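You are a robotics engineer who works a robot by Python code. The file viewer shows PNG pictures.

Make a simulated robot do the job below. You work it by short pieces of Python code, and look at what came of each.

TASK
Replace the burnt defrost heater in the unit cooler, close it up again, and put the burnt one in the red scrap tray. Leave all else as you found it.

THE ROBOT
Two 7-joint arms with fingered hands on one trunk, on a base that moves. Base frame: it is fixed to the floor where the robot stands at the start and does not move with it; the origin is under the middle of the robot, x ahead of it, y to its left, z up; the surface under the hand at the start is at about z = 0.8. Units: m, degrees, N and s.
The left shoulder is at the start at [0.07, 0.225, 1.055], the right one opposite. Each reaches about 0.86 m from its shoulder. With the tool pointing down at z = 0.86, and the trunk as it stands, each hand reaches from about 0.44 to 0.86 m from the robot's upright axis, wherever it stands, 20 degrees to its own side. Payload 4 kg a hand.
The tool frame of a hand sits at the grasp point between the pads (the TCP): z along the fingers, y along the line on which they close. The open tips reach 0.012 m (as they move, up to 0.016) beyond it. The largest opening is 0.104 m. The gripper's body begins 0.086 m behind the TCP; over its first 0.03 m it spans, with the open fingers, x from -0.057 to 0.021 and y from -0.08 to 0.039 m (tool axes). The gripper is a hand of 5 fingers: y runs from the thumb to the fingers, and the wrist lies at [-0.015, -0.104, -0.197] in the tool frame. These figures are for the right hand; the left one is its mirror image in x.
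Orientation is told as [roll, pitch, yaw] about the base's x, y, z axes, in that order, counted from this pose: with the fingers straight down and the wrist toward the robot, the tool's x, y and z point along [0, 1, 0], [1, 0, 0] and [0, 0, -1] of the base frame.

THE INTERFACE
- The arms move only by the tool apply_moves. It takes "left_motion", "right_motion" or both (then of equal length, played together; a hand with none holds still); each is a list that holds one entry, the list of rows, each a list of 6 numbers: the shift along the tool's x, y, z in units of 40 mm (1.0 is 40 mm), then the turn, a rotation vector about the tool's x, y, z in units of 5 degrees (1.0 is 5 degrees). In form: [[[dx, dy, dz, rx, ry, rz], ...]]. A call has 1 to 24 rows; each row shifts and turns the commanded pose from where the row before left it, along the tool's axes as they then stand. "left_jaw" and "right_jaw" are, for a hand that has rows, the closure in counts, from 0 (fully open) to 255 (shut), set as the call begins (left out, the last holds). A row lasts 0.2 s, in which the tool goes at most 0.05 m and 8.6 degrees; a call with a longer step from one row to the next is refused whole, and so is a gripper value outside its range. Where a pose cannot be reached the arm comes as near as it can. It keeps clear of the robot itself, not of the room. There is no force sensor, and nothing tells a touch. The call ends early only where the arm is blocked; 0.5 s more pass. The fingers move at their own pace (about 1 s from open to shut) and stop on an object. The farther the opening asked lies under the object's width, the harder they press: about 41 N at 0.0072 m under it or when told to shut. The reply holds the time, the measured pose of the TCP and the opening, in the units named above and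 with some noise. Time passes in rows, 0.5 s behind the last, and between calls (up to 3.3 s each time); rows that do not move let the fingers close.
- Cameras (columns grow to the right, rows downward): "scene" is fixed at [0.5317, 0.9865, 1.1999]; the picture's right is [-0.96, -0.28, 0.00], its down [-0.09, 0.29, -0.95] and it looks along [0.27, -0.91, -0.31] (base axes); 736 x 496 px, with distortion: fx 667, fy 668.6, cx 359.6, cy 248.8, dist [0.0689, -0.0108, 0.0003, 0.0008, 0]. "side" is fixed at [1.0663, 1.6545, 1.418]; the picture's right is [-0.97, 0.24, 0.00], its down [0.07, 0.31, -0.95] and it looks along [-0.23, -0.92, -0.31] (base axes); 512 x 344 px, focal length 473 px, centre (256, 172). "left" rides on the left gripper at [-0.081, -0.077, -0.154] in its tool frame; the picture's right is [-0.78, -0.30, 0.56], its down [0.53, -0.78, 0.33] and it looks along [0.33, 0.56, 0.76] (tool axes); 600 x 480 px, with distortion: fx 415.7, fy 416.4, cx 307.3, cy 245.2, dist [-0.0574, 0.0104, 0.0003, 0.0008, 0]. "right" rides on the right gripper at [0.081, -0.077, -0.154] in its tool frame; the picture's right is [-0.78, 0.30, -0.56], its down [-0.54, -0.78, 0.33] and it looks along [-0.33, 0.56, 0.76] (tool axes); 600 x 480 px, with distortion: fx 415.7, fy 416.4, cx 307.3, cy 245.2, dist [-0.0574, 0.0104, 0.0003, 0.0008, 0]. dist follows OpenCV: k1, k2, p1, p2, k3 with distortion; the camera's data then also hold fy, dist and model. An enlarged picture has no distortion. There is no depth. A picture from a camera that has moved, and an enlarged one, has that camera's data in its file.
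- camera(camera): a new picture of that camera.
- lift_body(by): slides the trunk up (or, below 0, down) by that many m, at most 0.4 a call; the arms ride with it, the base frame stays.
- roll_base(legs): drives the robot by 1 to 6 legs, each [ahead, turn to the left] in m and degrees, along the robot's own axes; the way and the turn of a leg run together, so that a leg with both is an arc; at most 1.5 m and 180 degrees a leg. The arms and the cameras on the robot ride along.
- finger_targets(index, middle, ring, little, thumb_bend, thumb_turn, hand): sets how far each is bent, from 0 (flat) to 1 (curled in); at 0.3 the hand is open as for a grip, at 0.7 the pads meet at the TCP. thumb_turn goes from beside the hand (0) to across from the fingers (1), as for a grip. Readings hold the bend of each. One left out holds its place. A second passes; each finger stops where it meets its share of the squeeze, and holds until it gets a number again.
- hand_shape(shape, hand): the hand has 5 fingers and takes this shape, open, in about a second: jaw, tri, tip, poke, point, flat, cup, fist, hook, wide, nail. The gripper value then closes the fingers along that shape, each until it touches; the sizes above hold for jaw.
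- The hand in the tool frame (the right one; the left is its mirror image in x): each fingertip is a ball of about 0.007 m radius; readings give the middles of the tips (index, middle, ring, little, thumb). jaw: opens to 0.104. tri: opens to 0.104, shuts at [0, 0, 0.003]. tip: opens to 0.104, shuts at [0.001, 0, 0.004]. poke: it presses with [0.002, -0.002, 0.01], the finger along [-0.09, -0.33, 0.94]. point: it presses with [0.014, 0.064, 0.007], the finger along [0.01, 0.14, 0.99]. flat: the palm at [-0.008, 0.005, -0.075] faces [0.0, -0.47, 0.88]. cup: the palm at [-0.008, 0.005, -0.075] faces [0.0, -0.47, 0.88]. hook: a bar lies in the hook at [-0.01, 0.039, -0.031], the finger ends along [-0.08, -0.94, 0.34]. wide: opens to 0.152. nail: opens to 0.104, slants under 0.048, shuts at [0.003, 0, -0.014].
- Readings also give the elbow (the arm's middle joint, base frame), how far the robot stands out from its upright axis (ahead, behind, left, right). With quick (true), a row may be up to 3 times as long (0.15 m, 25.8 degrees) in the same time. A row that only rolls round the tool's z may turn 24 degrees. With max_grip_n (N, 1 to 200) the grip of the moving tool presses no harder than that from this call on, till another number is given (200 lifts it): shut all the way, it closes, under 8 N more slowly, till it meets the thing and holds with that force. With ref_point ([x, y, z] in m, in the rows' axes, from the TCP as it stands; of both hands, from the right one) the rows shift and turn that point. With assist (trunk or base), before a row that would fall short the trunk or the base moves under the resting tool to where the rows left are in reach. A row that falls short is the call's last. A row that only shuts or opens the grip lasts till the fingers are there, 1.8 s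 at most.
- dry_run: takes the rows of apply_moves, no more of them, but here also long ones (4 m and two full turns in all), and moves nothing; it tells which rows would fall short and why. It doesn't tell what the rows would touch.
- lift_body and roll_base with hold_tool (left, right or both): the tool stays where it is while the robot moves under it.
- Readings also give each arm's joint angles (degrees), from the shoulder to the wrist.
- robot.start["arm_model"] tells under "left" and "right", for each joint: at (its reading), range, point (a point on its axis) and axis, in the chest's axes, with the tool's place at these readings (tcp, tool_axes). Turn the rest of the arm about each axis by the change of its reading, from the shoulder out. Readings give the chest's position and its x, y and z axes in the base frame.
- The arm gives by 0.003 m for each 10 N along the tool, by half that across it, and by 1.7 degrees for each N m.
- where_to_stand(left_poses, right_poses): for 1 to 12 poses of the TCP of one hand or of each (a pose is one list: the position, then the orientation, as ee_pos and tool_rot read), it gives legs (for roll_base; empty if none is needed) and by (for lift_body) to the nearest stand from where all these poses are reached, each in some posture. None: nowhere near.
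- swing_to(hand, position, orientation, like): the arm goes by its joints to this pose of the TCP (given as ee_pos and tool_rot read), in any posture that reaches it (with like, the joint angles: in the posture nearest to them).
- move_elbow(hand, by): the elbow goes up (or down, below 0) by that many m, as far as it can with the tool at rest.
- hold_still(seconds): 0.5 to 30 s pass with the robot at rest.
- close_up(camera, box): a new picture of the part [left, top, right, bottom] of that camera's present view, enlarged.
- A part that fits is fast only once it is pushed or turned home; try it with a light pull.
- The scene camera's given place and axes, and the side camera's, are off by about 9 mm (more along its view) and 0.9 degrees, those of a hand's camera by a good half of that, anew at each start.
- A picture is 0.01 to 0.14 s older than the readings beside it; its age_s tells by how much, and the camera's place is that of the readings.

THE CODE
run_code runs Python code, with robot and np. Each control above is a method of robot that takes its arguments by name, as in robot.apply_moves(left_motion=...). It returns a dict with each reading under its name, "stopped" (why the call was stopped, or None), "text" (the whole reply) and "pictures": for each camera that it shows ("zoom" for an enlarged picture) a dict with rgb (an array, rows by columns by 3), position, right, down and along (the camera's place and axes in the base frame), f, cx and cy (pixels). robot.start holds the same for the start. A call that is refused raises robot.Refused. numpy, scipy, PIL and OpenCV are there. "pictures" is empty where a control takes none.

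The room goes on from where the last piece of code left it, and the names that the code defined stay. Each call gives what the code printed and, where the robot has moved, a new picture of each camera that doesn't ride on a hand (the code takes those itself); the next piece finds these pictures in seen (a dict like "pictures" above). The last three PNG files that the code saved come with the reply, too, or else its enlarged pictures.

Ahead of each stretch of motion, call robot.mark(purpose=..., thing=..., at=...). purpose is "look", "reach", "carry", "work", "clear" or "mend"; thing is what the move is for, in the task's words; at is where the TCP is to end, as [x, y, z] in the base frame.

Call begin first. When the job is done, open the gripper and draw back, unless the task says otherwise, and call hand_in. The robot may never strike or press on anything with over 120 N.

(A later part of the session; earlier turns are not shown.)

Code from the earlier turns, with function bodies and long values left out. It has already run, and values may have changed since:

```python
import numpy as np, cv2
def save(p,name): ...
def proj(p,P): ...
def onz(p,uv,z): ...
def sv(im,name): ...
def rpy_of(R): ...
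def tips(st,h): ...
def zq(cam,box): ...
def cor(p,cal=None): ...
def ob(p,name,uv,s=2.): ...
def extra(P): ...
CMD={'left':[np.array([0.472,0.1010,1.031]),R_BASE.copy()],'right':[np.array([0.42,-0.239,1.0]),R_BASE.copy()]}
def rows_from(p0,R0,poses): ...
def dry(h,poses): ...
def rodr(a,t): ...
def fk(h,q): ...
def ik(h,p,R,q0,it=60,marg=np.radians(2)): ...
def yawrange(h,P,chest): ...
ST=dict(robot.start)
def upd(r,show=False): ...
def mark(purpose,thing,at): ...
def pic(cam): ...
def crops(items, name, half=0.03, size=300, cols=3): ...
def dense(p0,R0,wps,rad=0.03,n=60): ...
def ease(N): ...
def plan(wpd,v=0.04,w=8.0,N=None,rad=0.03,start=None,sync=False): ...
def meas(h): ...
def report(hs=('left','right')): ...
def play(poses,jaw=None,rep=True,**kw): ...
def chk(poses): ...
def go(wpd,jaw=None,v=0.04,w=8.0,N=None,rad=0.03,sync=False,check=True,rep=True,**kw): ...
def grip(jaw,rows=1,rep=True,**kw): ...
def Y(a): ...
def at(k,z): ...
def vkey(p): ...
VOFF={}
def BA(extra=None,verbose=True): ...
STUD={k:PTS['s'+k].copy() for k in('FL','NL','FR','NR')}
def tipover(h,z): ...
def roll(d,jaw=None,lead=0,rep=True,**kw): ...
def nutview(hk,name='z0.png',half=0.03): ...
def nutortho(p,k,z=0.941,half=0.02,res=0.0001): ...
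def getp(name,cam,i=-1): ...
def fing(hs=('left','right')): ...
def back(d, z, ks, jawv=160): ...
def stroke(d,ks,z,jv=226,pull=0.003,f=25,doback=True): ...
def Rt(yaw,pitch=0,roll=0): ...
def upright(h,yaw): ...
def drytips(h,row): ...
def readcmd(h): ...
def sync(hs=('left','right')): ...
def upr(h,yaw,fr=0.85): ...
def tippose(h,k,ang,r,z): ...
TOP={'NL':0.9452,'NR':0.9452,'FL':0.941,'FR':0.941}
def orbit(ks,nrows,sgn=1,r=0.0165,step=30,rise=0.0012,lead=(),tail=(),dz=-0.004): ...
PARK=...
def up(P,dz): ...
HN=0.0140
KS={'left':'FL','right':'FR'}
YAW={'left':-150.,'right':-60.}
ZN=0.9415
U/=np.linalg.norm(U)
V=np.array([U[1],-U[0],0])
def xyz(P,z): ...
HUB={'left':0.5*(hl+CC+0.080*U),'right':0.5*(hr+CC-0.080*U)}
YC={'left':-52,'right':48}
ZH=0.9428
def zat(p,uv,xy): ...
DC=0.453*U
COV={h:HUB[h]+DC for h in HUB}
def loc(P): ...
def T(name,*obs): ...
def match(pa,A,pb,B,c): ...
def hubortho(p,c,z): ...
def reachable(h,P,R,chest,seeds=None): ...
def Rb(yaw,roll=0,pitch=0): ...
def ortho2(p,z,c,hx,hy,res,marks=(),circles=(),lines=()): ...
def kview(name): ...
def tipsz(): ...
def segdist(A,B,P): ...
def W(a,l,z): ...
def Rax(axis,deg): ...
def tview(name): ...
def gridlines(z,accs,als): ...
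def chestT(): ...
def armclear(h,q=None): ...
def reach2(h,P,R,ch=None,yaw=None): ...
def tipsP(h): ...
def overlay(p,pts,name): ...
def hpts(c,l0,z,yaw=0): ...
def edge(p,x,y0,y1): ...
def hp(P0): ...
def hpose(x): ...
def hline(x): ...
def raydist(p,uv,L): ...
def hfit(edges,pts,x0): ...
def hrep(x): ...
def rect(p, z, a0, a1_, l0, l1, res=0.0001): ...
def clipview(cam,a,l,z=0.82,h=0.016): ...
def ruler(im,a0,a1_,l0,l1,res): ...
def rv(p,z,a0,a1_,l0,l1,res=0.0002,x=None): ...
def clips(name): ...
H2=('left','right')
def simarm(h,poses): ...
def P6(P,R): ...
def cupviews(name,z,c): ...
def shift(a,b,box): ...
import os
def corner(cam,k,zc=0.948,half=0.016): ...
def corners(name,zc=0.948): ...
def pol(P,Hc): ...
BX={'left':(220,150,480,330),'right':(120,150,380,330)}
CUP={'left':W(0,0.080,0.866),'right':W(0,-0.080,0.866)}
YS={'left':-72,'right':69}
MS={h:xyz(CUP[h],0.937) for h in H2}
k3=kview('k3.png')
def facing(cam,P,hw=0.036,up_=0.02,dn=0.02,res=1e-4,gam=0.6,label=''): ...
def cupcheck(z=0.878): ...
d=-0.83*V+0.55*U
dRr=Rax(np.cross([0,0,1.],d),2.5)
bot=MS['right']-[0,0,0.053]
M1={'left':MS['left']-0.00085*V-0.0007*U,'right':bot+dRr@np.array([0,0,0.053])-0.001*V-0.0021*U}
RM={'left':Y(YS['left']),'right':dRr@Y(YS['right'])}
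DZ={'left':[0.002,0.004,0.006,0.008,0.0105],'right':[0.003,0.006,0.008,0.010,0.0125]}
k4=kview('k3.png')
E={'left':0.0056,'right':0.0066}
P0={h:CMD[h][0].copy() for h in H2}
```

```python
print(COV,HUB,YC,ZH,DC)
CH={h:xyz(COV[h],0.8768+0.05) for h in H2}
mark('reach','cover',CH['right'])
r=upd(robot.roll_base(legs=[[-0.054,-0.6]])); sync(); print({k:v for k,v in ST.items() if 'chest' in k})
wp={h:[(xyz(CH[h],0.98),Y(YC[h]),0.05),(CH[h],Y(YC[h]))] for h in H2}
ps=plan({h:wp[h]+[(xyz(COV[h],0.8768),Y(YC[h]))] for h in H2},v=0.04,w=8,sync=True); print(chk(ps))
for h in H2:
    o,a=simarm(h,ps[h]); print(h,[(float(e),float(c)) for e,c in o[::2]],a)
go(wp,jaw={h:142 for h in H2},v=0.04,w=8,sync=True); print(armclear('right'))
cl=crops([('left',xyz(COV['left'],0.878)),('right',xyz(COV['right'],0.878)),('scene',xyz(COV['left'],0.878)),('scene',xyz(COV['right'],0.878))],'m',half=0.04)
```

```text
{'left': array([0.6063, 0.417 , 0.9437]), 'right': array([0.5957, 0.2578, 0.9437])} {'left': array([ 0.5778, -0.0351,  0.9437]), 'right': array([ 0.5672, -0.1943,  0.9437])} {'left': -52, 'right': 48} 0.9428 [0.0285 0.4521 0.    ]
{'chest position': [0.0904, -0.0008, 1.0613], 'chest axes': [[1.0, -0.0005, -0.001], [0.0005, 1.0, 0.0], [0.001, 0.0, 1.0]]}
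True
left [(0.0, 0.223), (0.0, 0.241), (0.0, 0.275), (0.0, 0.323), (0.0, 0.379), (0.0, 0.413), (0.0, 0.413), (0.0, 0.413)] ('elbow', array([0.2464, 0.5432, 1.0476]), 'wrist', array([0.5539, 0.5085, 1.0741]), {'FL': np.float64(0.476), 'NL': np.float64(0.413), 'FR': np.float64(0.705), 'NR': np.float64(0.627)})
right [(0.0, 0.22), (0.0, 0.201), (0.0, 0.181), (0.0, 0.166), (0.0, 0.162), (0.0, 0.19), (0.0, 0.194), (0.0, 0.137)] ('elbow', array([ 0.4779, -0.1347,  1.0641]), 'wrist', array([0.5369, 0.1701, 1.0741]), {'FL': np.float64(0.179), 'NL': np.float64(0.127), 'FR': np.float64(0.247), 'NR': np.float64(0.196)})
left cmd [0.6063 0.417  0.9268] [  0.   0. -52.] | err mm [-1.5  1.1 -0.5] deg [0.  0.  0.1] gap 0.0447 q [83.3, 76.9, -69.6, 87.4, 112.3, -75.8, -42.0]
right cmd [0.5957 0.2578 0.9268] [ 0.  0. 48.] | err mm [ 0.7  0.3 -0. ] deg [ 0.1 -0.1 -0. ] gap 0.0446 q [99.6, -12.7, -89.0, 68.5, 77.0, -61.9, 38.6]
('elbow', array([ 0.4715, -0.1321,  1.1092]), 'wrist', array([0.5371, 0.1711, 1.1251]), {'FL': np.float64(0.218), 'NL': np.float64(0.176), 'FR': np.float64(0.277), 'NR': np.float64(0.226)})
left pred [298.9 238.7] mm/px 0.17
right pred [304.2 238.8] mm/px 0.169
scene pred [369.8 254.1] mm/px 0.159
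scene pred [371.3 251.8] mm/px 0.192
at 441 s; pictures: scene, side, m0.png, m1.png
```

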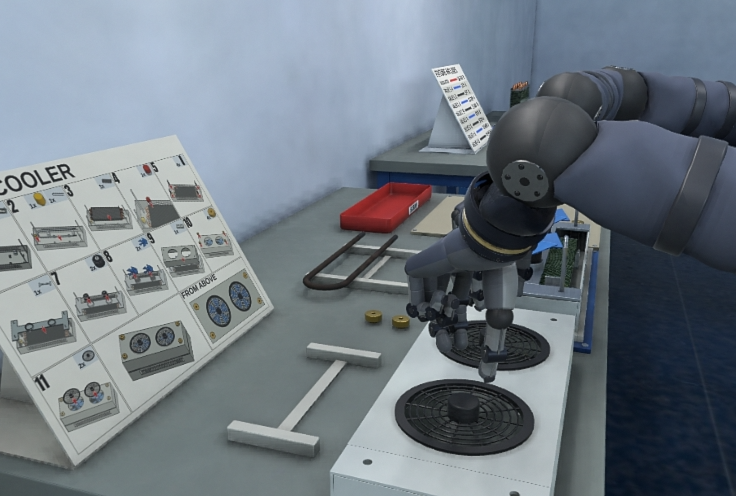

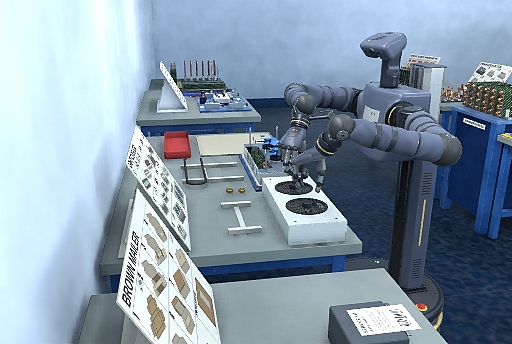

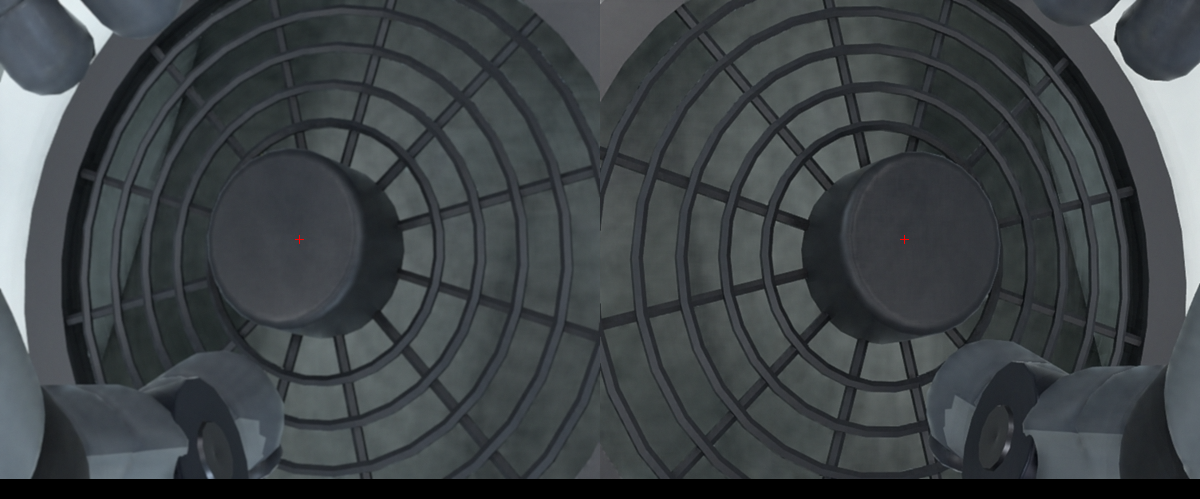

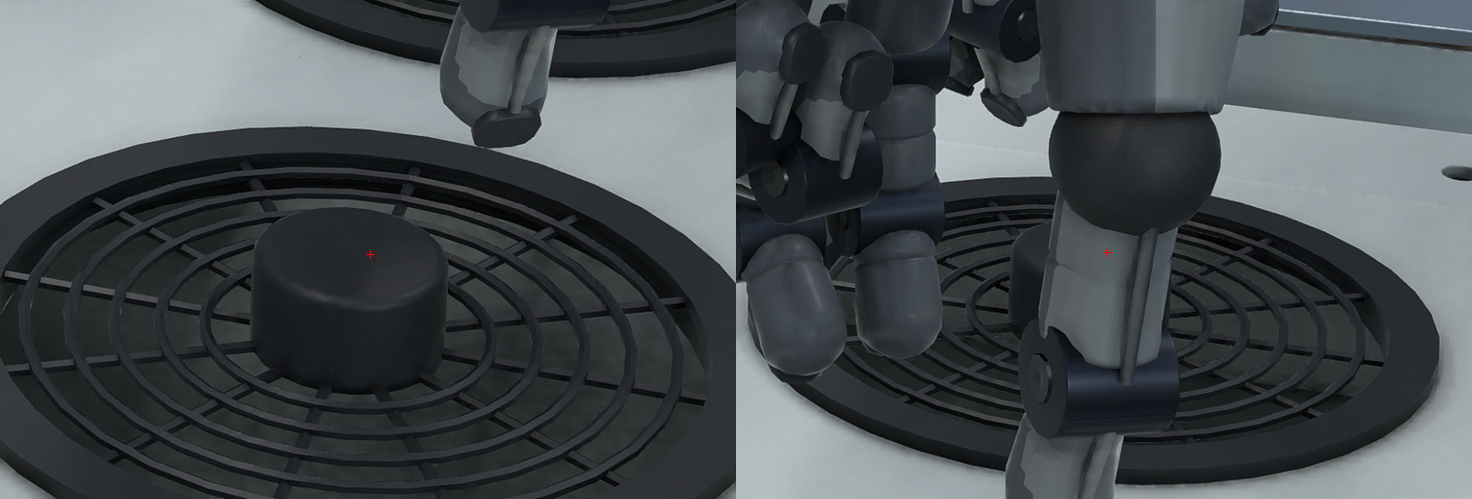

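```python
GL=T('left hub',(cl[0],(285,238)),(cl[2],(350,255)))
GR=onz(cor(cl[1]),(320,239),GL[2])[0]; print(GR,loc(GR),np.linalg.norm(GL-GR))
sv(np.hstack([rv(p,GL[2],*(loc(P)[0]+np.array([-.03,.03])),*(loc(P)[1]+np.array([-.03,.03])),0.00015)[:399,:399] for p,P in ((cl[0],GL),(cl[1],GR))]),'c1.png')
```

```text
left hub [0.6092 0.4174 0.8775] local [0.003  0.5326 0.8775] [array([-0.5, -0.2]), array([0.5, 0.4])]
[0.5987 0.257  0.8775] [0.0026 0.3719 0.8775] 0.1607476456478946
at 441 s; pictures: c1.png
```

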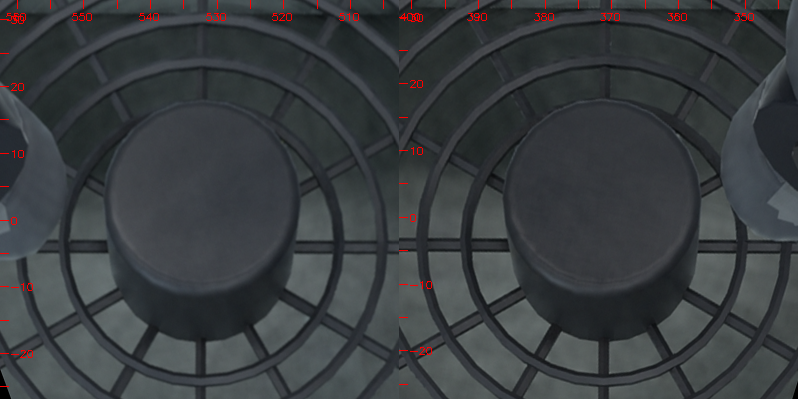

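```python
GC={'left':GL,'right':GR}; RC={h:Y(YC[h]) for h in H2}
CG={h:xyz(GC[h]-0.001*RC[h][:,1],0.8763) for h in H2}
mark('reach','cover',CG['right'])
go({h:[(up(CG[h],0.022),RC[h],0.005),(CG[h],RC[h])] for h in H2},jaw={h:150 for h in H2},v=[0.014,0.009],w=5,sync=True,max_grip_n=28)
k0=kview('k0.png'); grip({h:218 for h in H2},rows=2,max_grip_n=28); k1=kview('k1.png')
mark('carry','cover',xyz(HUB['right'],0.9428))
go({h:[(up(CG[h],0.02),RC[h])] for h in H2},v=0.008,w=5,sync=True); k2=kview('k2.png'); tipsz()
BX={'left':(330,130,560,330),'right':(40,130,270,330)}
for h in H2: print(h,shift(k0[h],k1[h],BX[h]),shift(k1[h],k2[h],BX[h]))
```

```text
left cmd [0.6086 0.4182 0.8763] [  0.   0. -52.] | err mm [-0.6  0.2  1.9] deg [-0.  -0.1  0.1] gap 0.0432 q [77.3, 77.5, -71.2, 88.1, 112.6, -69.0, -45.3]
right cmd [0.598  0.2563 0.8763] [ 0.  0. 48.] | err mm [-0.3  0.9  0.9] deg [0.1 0.  0. ] gap 0.0429 q [95.7, -12.3, -93.4, 69.9, 73.4, -57.7, 41.2]
left cmd [0.6086 0.4182 0.8763] [  0.   0. -52.] | err mm [-0.2 -1.1  1.5] deg [-0.  -0.1  0.1] gap 0.0187 q [77.3, 77.4, -71.1, 88.1, 112.6, -69.0, -45.3]
right cmd [0.598  0.2563 0.8763] [ 0.  0. 48.] | err mm [-0.2  0.6  0.9] deg [ 0.2 -0.1  0. ] gap 0.0184 q [95.7, -12.3, -93.4, 69.9, 73.4, -57.7, 41.3]
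left cmd [0.6086 0.4182 0.8963] [  0.   0. -52.] | err mm [ 1.1 -0.6 -1.2] deg [0.  0.1 0. ] gap 0.0196 q [79.0, 77.0, -69.8, 87.7, 112.1, -71.9, -43.9]
right cmd [0.598  0.2563 0.8963] [ 0.  0. 48.] | err mm [-0.5  0.3 -2.3] deg [0.1 0.  0. ] gap 0.0193 q [97.0, -12.2, -91.8, 69.9, 74.6, -59.2, 40.5]
left [[0.0061, 0.5138, 0.8912], [-0.0096, 0.5475, 0.8928]] [[-10.7, 16.0, 3.9], [8.7, 18.0, 3.6], [-0.1, -19.7, 2.3]]
right [[0.0042, 0.3911, 0.8898], [-0.0111, 0.3573, 0.8911]] [[10.1, 17.2, 4.2], [-7.5, 18.6, 4.0], [1.1, -18.8, 2.9]]
left [0.41 4.93] [-0.71  2.39]
right [-0.62 -0.72] [-3.57 -1.13]
at 445 s; pictures: scene, side, k0.png, k1.png, k2.png
```

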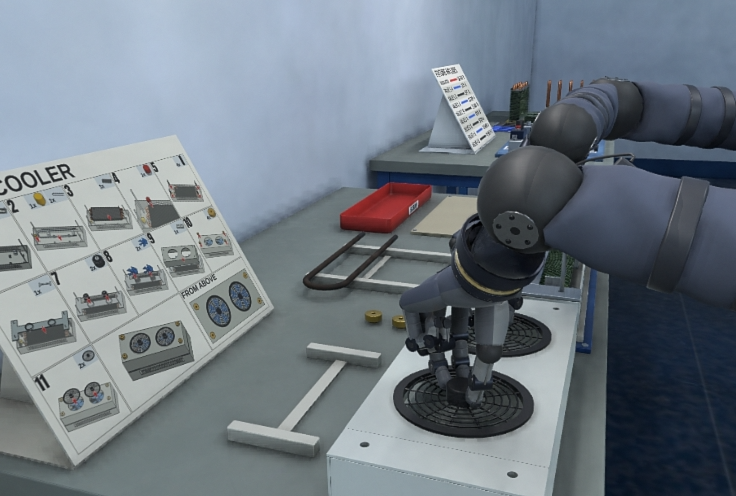

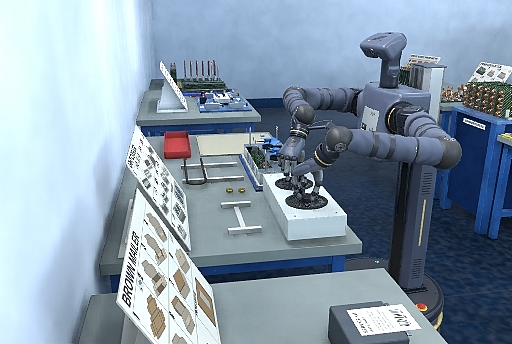

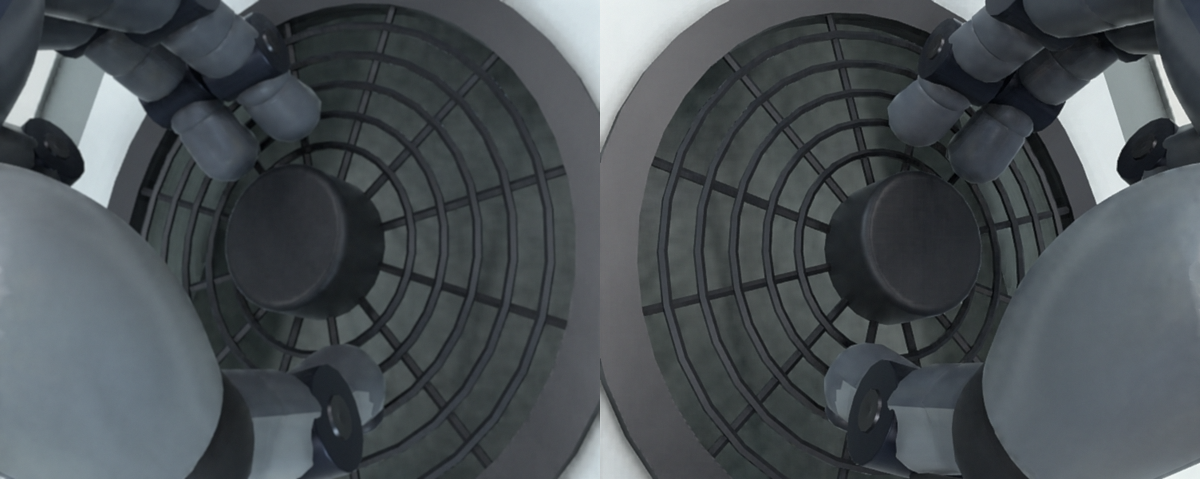

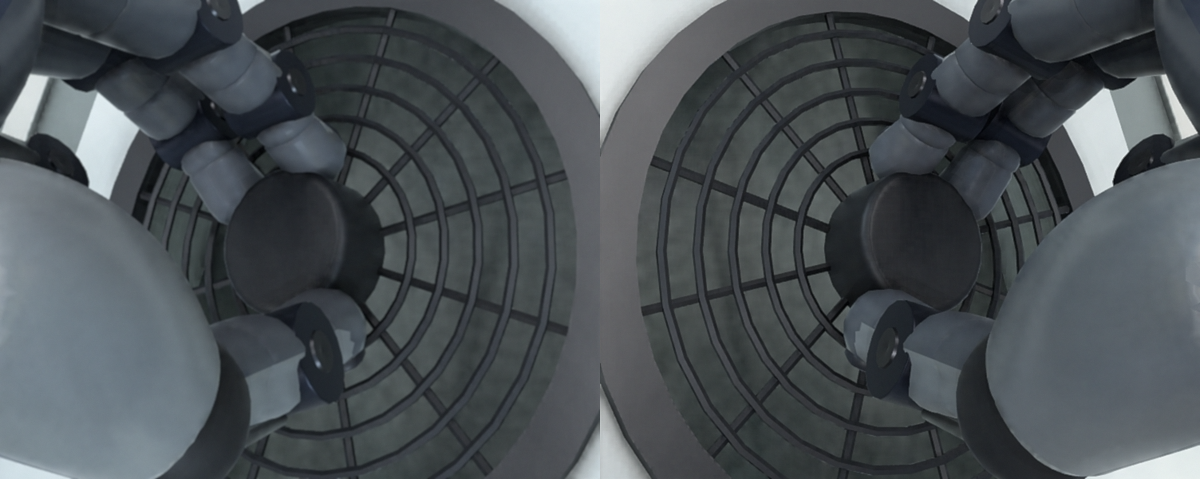

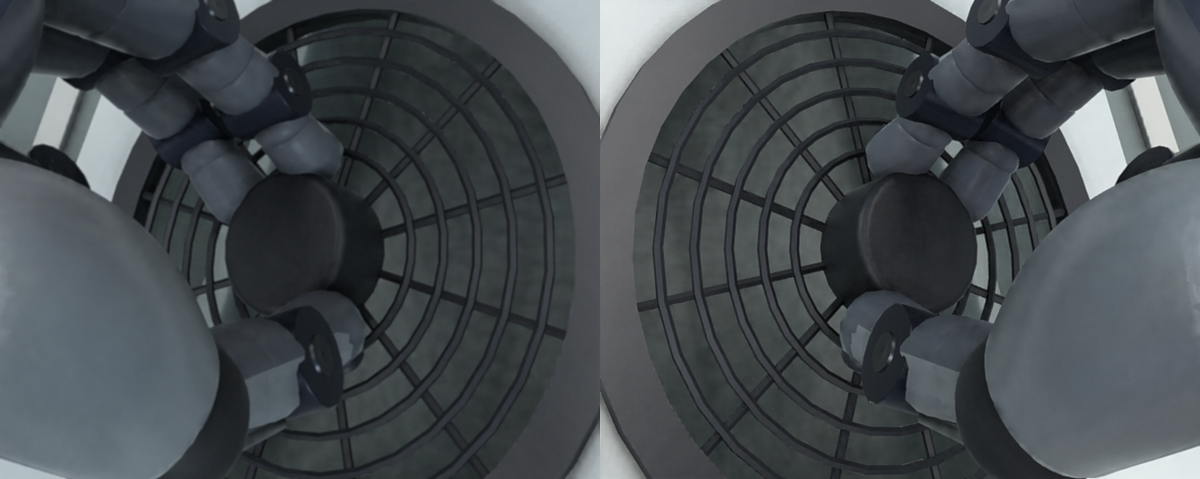

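```python
G=corners('c0.png',0.94)
sft=-0.0025*V-0.4526*U; CS={h:xyz(CG[h]+sft,0.9675) for h in H2}
go({h:[(xyz(CG[h],1.046),RC[h],0.04),(xyz(CS[h],1.046),RC[h],0.012),(CS[h],RC[h])] for h in H2},v=[0.025,0.028,0.014],w=5,sync=True); k3=kview('k3.png'); os.remove('k3.png')
for h in H2: print(h,shift(k2[h],k3[h],BX[h]))
G=corners('c1.png',0.948); L24=pic('left'); R24=pic('right')
ims=[]
for p in (L24,R24):
    im=np.ascontiguousarray(p['rgb']).astype(np.uint8).copy()
    for u in proj(cor(p),[xyz(v,0.952) for v in STUD.values()]): cv2.drawMarker(im,(int(round(u[0])),int(round(u[1]))),(255,0,0),cv2.MARKER_CROSS,7,1)
    ims.append(im)
sv(np.hstack(ims),'z2.png')
```

```text
left cmd [ 0.5776 -0.0334  0.9675] [  0.   0. -52.] | err mm [-0.3 -2.4  1. ] deg [0. 0. 0.] gap 0.0191 q [97.5, 26.0, -78.7, 106.0, 82.1, -69.8, 31.3]
right cmd [ 0.5671 -0.1953  0.9675] [ 0.  0. 48.] | err mm [-2.4 -1.1  0.5] deg [-0.2  0.3  0.1] gap 0.018 q [102.5, 64.7, -83.6, 116.9, 99.2, -66.6, 6.3]
left [0.67 1.24]
right [3.75 2.95]
at 452 s; pictures: scene, side, c0.png, c1.png, z2.png
```

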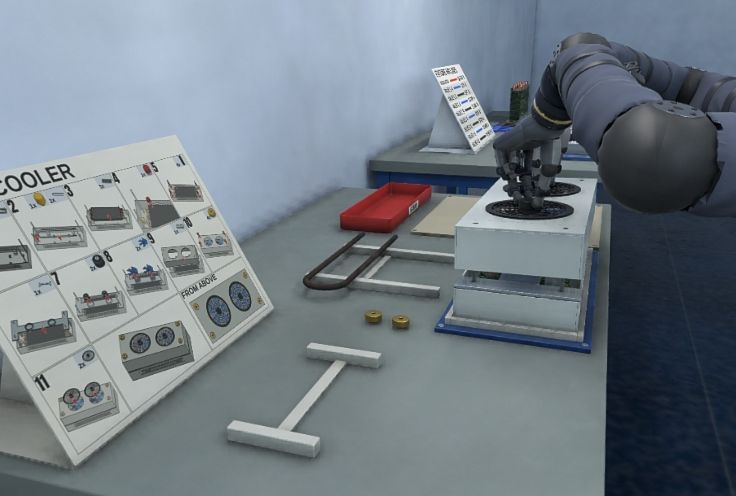

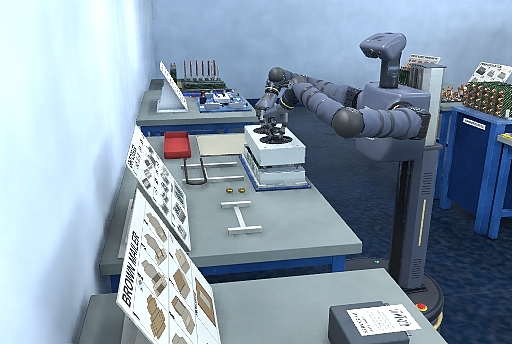

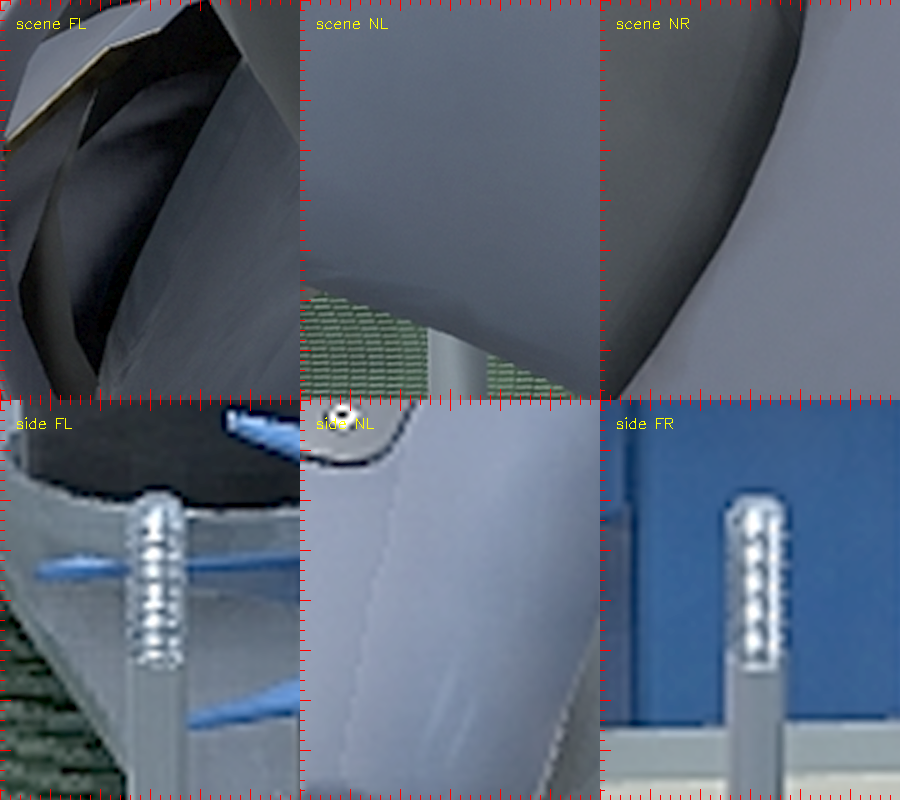

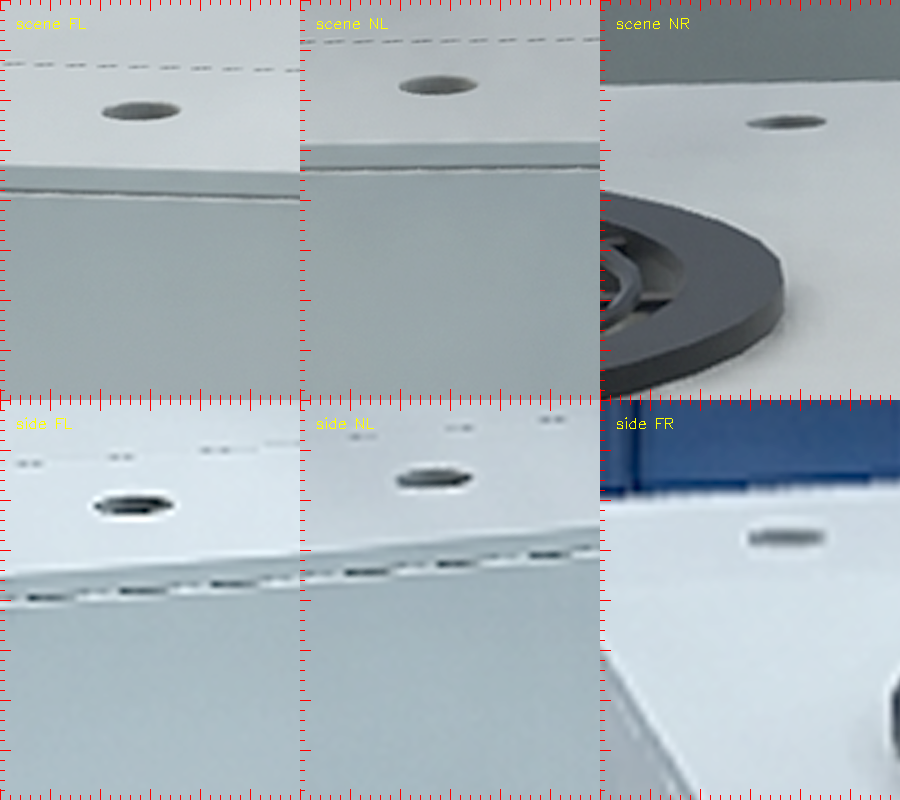

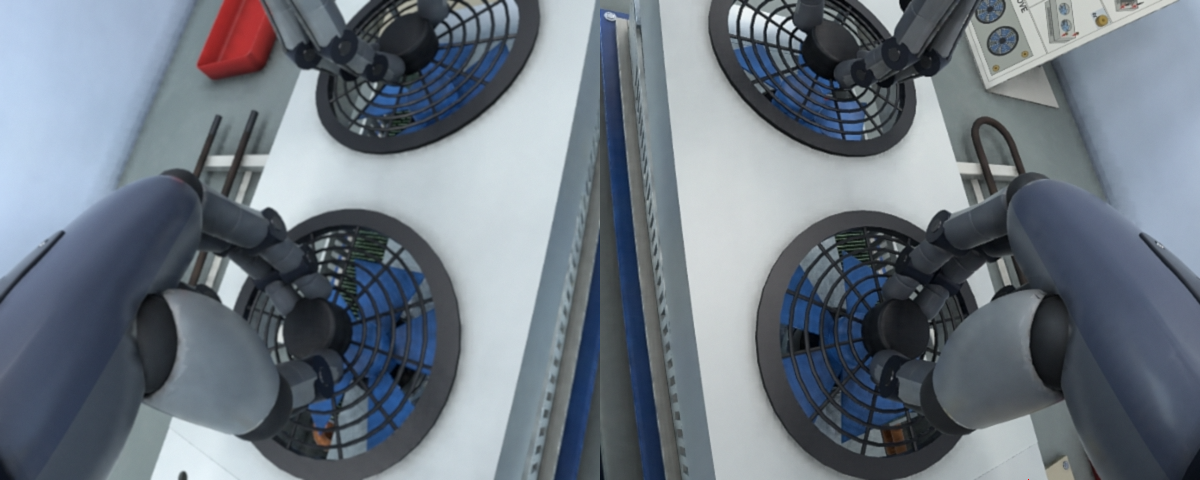

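```python
CS={'left':CS['left']-0.0006*V+0.0015*U,'right':CS['right']+0.0014*V+0.0015*U+[0,0,0.0015]}
RC={h:Rax([0,0,1],0.7)@Rax(U,-1.2)@RC[h] for h in H2}
play({h:[(CS[h],RC[h])] for h in H2}); G=corners('c1.png',0.948)
```

```text
left cmd [ 0.5771 -0.0318  0.9675] [  0.9  -0.8 -51.3] | err mm [-1.2 -3.4  0.8] deg [-0.3  0.2 -0.1] gap 0.0191 q [97.6, 26.6, -78.8, 107.2, 80.8, -69.5, 32.4]
right cmd [ 0.5686 -0.1939  0.969 ] [-0.9 -0.7 48.7] | err mm [-2.4 -1.3 -0.2] deg [-0.1  0.4 -0.3] gap 0.0183 q [102.4, 64.7, -83.5, 117.2, 98.6, -66.0, 6.0]
at 453 s; pictures: scene, side, c1.png
```

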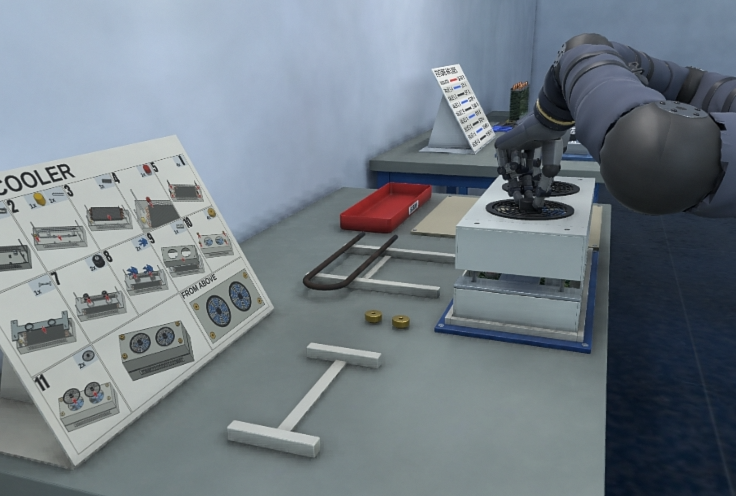

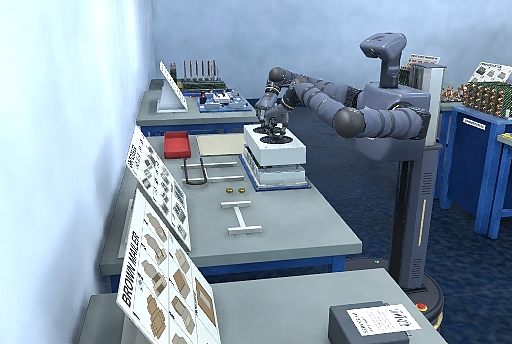

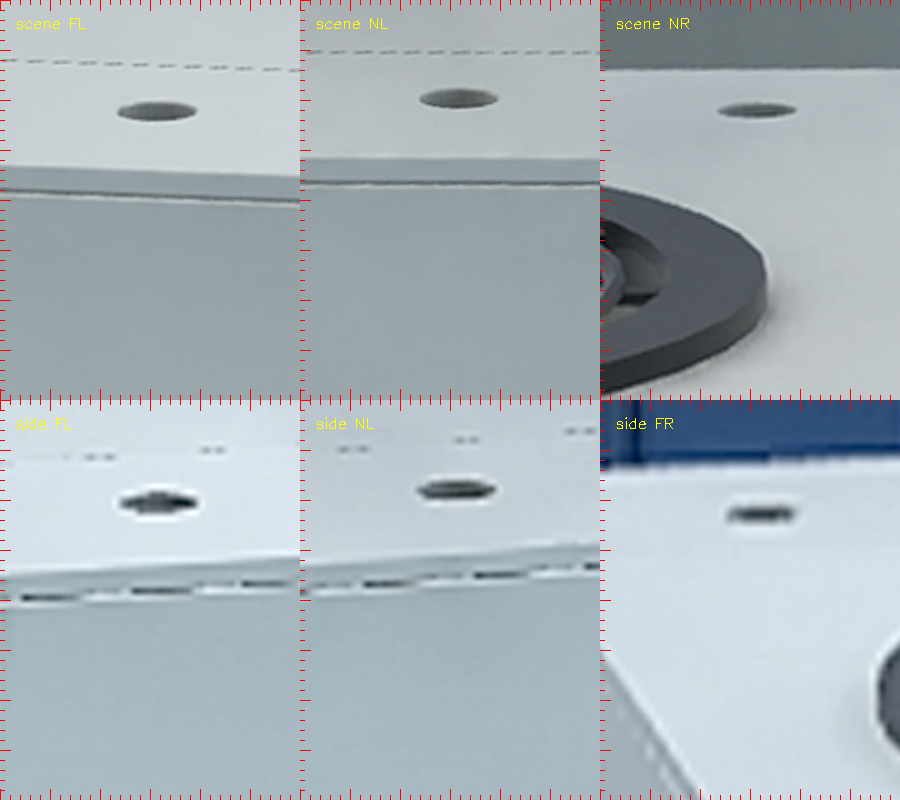

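```python
CS={'left':CS['left']+0.00025*V,'right':CS['right']+0.0005*V}
play({h:[(up(CS[h],-d),RC[h]) for d in (0.002,0.0045,0.007,0.0095,0.012)] for h in H2}); G=corners('c1.png',0.94)
```

```text
left cmd [ 0.5774 -0.0318  0.9555] [  0.9  -0.8 -51.3] | err mm [-0.2 -3.6  1.2] deg [-0.3  0.2 -0.4] gap 0.0191 q [96.2, 26.8, -79.5, 107.7, 79.4, -68.5, 32.4]
right cmd [ 0.5691 -0.1939  0.957 ] [-0.9 -0.7 48.7] | err mm [-1.4  0.1  1.3] deg [-0.2  0.5 -0.3] gap 0.0183 q [101.1, 64.8, -84.0, 117.5, 97.3, -64.9, 6.0]
at 454 s; pictures: scene, side, c1.png
```

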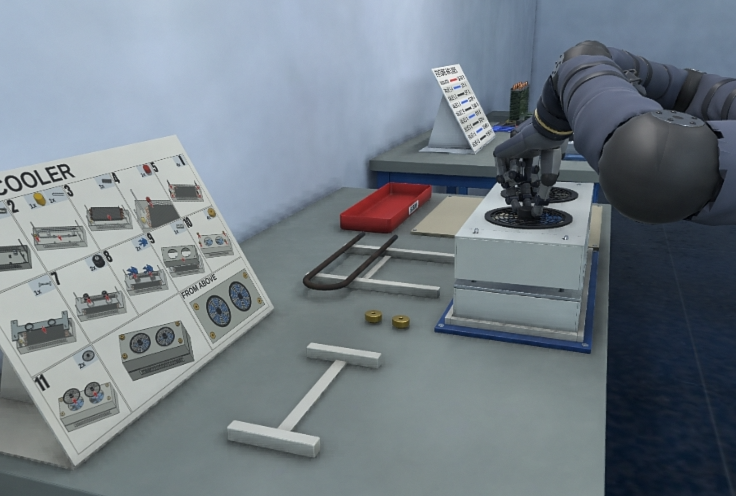

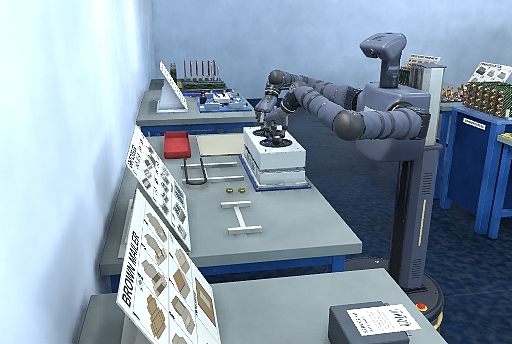

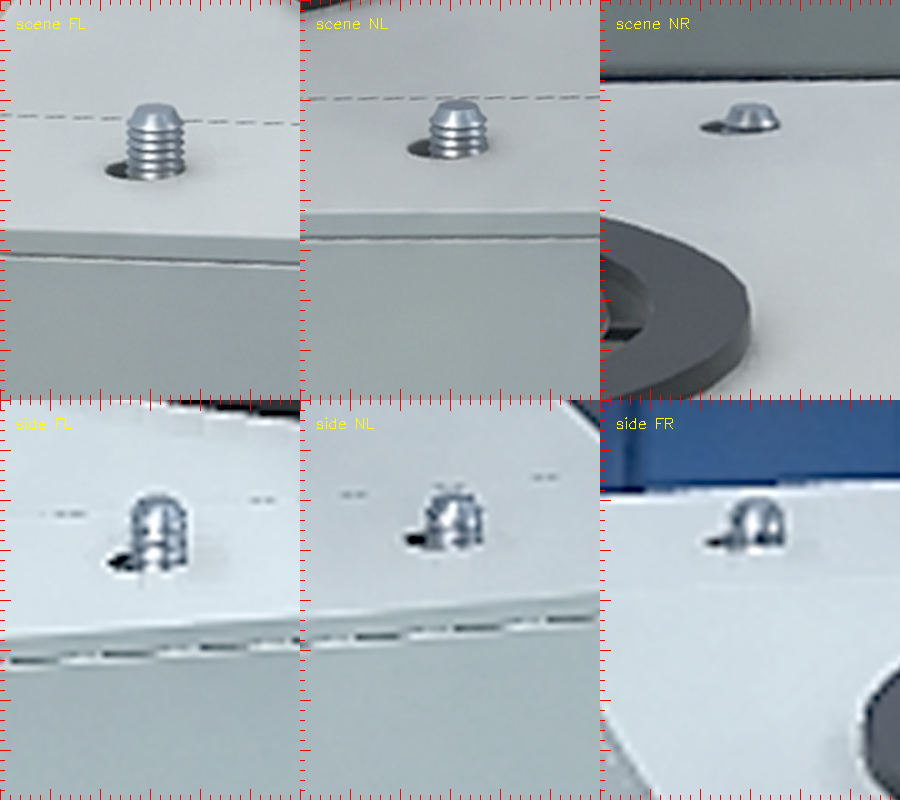

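```python
P0={h:CMD[h][0]-0.0008*V for h in H2}; E={'left':0.0125,'right':0.0140}
mark('carry','cover',up(P0['right'],-0.014))
play({h:[(up(P0[h],-E[h]*f),RC[h]) for f in (0.2,0.5,0.75,0.92,1.0)] for h in H2}); 
mark('clear','cover',xyz(P0['right'],0.985))
grip({h:150 for h in H2},rows=2,rep=False)
go({h:[(xyz(P0[h],0.985),RC[h])] for h in H2},v=0.025,w=5,sync=True)
G=corners('c1.png',0.932); sc=zq('scene',[425,170,625,360]); save(sc,'sc.png')
print(PARK,HN,KS,ZN,TOP,VOFF,YAW)
```

```text
left cmd [ 0.5766 -0.0318  0.943 ] [  0.9  -0.8 -51.3] | err mm [-0.2 -3.   0.3] deg [-0.4  0.3 -0.3] gap 0.0192 q [95.0, 27.2, -80.2, 108.6, 77.7, -67.7, 33.1]
right cmd [ 0.5683 -0.1939  0.943 ] [-0.9 -0.7 48.7] | err mm [-0.6 -0.7  1.6] deg [-0.1  0.3 -0.1] gap 0.0189 q [99.5, 65.3, -84.5, 118.4, 95.7, -63.3, 6.2]
left cmd [ 0.5766 -0.0318  0.985 ] [  0.9  -0.8 -51.3] | err mm [-0.1 -1.2  0.9] deg [-0.1  0.2 -0.1] gap 0.0437 q [99.6, 26.6, -78.1, 106.1, 83.3, -70.5, 31.4]
right cmd [ 0.5683 -0.1939  0.985 ] [-0.9 -0.7 48.7] | err mm [-1.5 -0.  -0.3] deg [-0.1 -0.2 -0.2] gap 0.0441 q [103.1, 64.1, -81.3, 116.3, 99.6, -68.0, 6.1]
{'NL': array([0.785, 0.09 , 0.8  ]), 'FL': array([0.74 , 0.097, 0.8  ]), 'NR': array([ 0.486, -0.5  ,  0.806]), 'FR': array([ 0.49 , -0.435,  0.806])} 0.014 {'left': 'FL', 'right': 'FR'} 0.9415 {'NL': 0.9458, 'NR': 0.9458, 'FL': 0.941, 'FR': 0.941} {('left', np.float64(0.3954), np.float64(0.0195), np.float64(1.1848)): array([-0.0004,  0.0002, -0.    , -0.0001, -0.0003, -0.0001]), ('left', np.float64(0.4853), np.float64(0.0208), np.float64(1.1845)): array([ 0.0001, -0.    , -0.0001, -0.0002,  0.0001, -0.0001]), ('left', np.float64(0.5319), np.float64(0.1802), np.float64(1.1282)): array([-0.0005, -0.001 ,  0.0002,  0.0004, -0.0002, -0.    ]), ('right', np.float64(0.3421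), np.float64(-0.1572), np.float64(1.1529)): array([ 0.0001, -0.0002,  0.    , -0.0001, -0.    ,  0.    ]), ('right', np.float64(0.5844), np.float64(-0.211), np.float64(1.1267)): array([-0.0003, -0.0001, -0.0002, -0.    , -0.0001,  0.0003])} {'left': 106.0, 'right': 180.0}
at 459 s; pictures: scene, side, c1.png, sc.png
```

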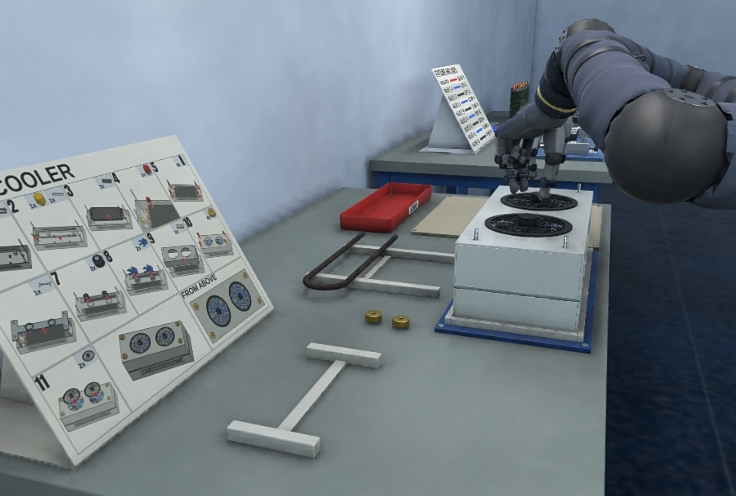

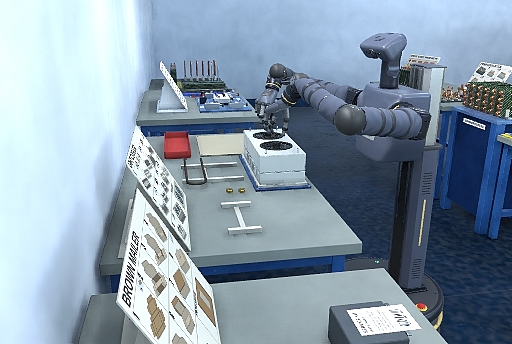

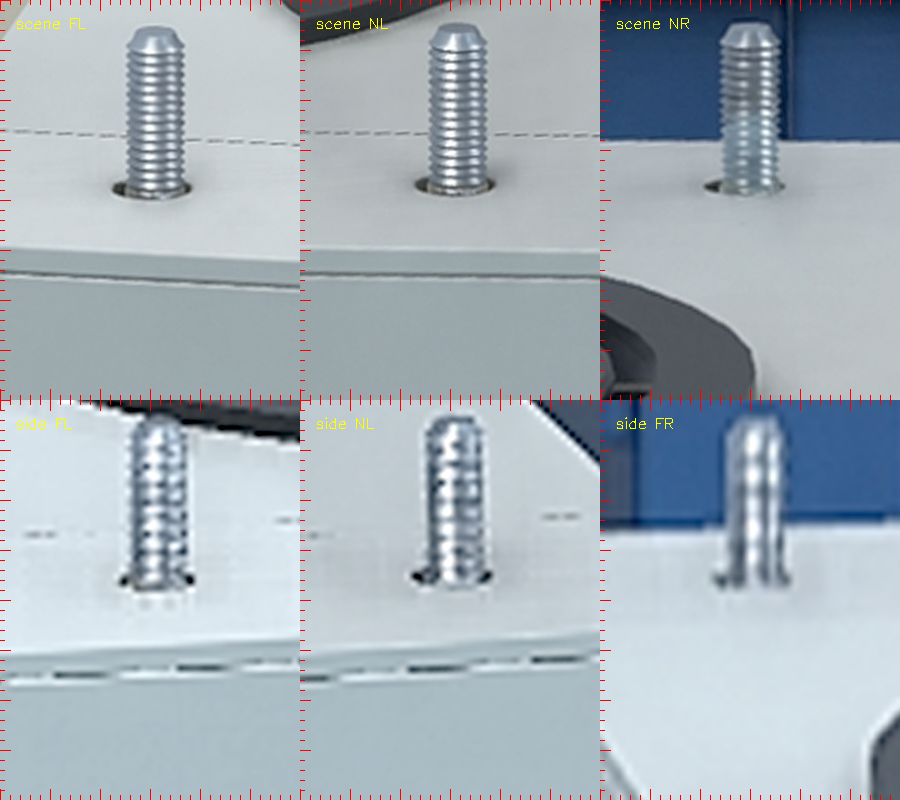

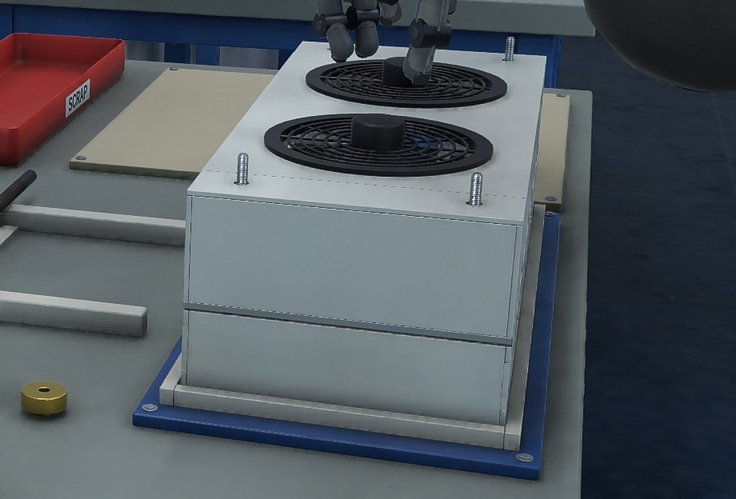

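```python
KS={'left':'FL','right':'FR'}; YP={'left':-72,'right':78}
NP={'left':np.array([0.742,0.097,0.8]),'right':PARK['FR'].copy()}
NH={h:up(NP[h],0.014+0.045) for h in H2}
mark('reach','nuts',NH['left'])
wp={h:[(xyz(NH[h],0.985),Y(YP[h]),0.04),(NH[h],Y(YP[h]))] for h in H2}
ps=plan({h:wp[h]+[(up(NP[h],0.014),Y(YP[h]))] for h in H2},v=0.035,w=8,sync=True); print(chk(ps))
for h in H2:
    o,a=simarm(h,ps[h]); print(h,[(float(e),float(c)) for e,c in o[::2]],a)
go(wp,jaw={h:150 for h in H2},v=0.035,w=8,sync=True)
cl=crops([('left',up(NP['left'],0.013)),('right',up(NP['right'],0.013)),('scene',up(NP['left'],0.013)),('side',up(NP['left'],0.013))],'m',half=0.03)
```

```text
True
left [(0.2, 0.229), (0.0, 0.238), (0.0, 0.251), (0.0, 0.265), (0.0, 0.256), (0.0, 0.213), (0.0, 0.18)] ('elbow', array([0.456 , 0.3573, 0.997 ]), 'wrist', array([0.7239, 0.2009, 1.0113]), {'FL': np.float64(0.176), 'NL': np.float64(0.224), 'FR': np.float64(0.511), 'NR': np.float64(0.542)})
right [(0.0, 0.227), (0.0, 0.245), (0.0, 0.274), (0.0, 0.312), (0.0, 0.324), (0.0, 0.29), (0.0, 0.266)] ('elbow', array([ 0.1746, -0.5544,  1.0514]), 'wrist', array([ 0.483 , -0.5404,  1.0173]), {'FL': np.float64(0.573), 'NL': np.float64(0.482), 'FR': np.float64(0.291), 'NR': np.float64(0.263)})
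left cmd [0.742 0.097 0.859] [  0.   0. -72.] | err mm [ 1.4  0.3 -0.1] deg [ 0.1  0.  -0.1] gap 0.0436 q [81.9, 26.9, -73.7, 63.0, 101.0, -68.9, -40.7]
right cmd [ 0.49  -0.435  0.865] [ 0.  0. 78.] | err mm [-2.3 -3.2 -0.3] deg [-0.1  0.1 -0. ] gap 0.0441 q [79.6, 91.4, -78.4, 97.5, 125.8, -80.1, -74.7]
left pred [299.9 239.4] mm/px 0.126
right pred [303.9 238.4] mm/px 0.127
scene pred [370.3 251.5] mm/px 0.243
side pred [259.5 176.2] mm/px 0.599
at 462 s; pictures: scene, side, m0.png, m1.png
```

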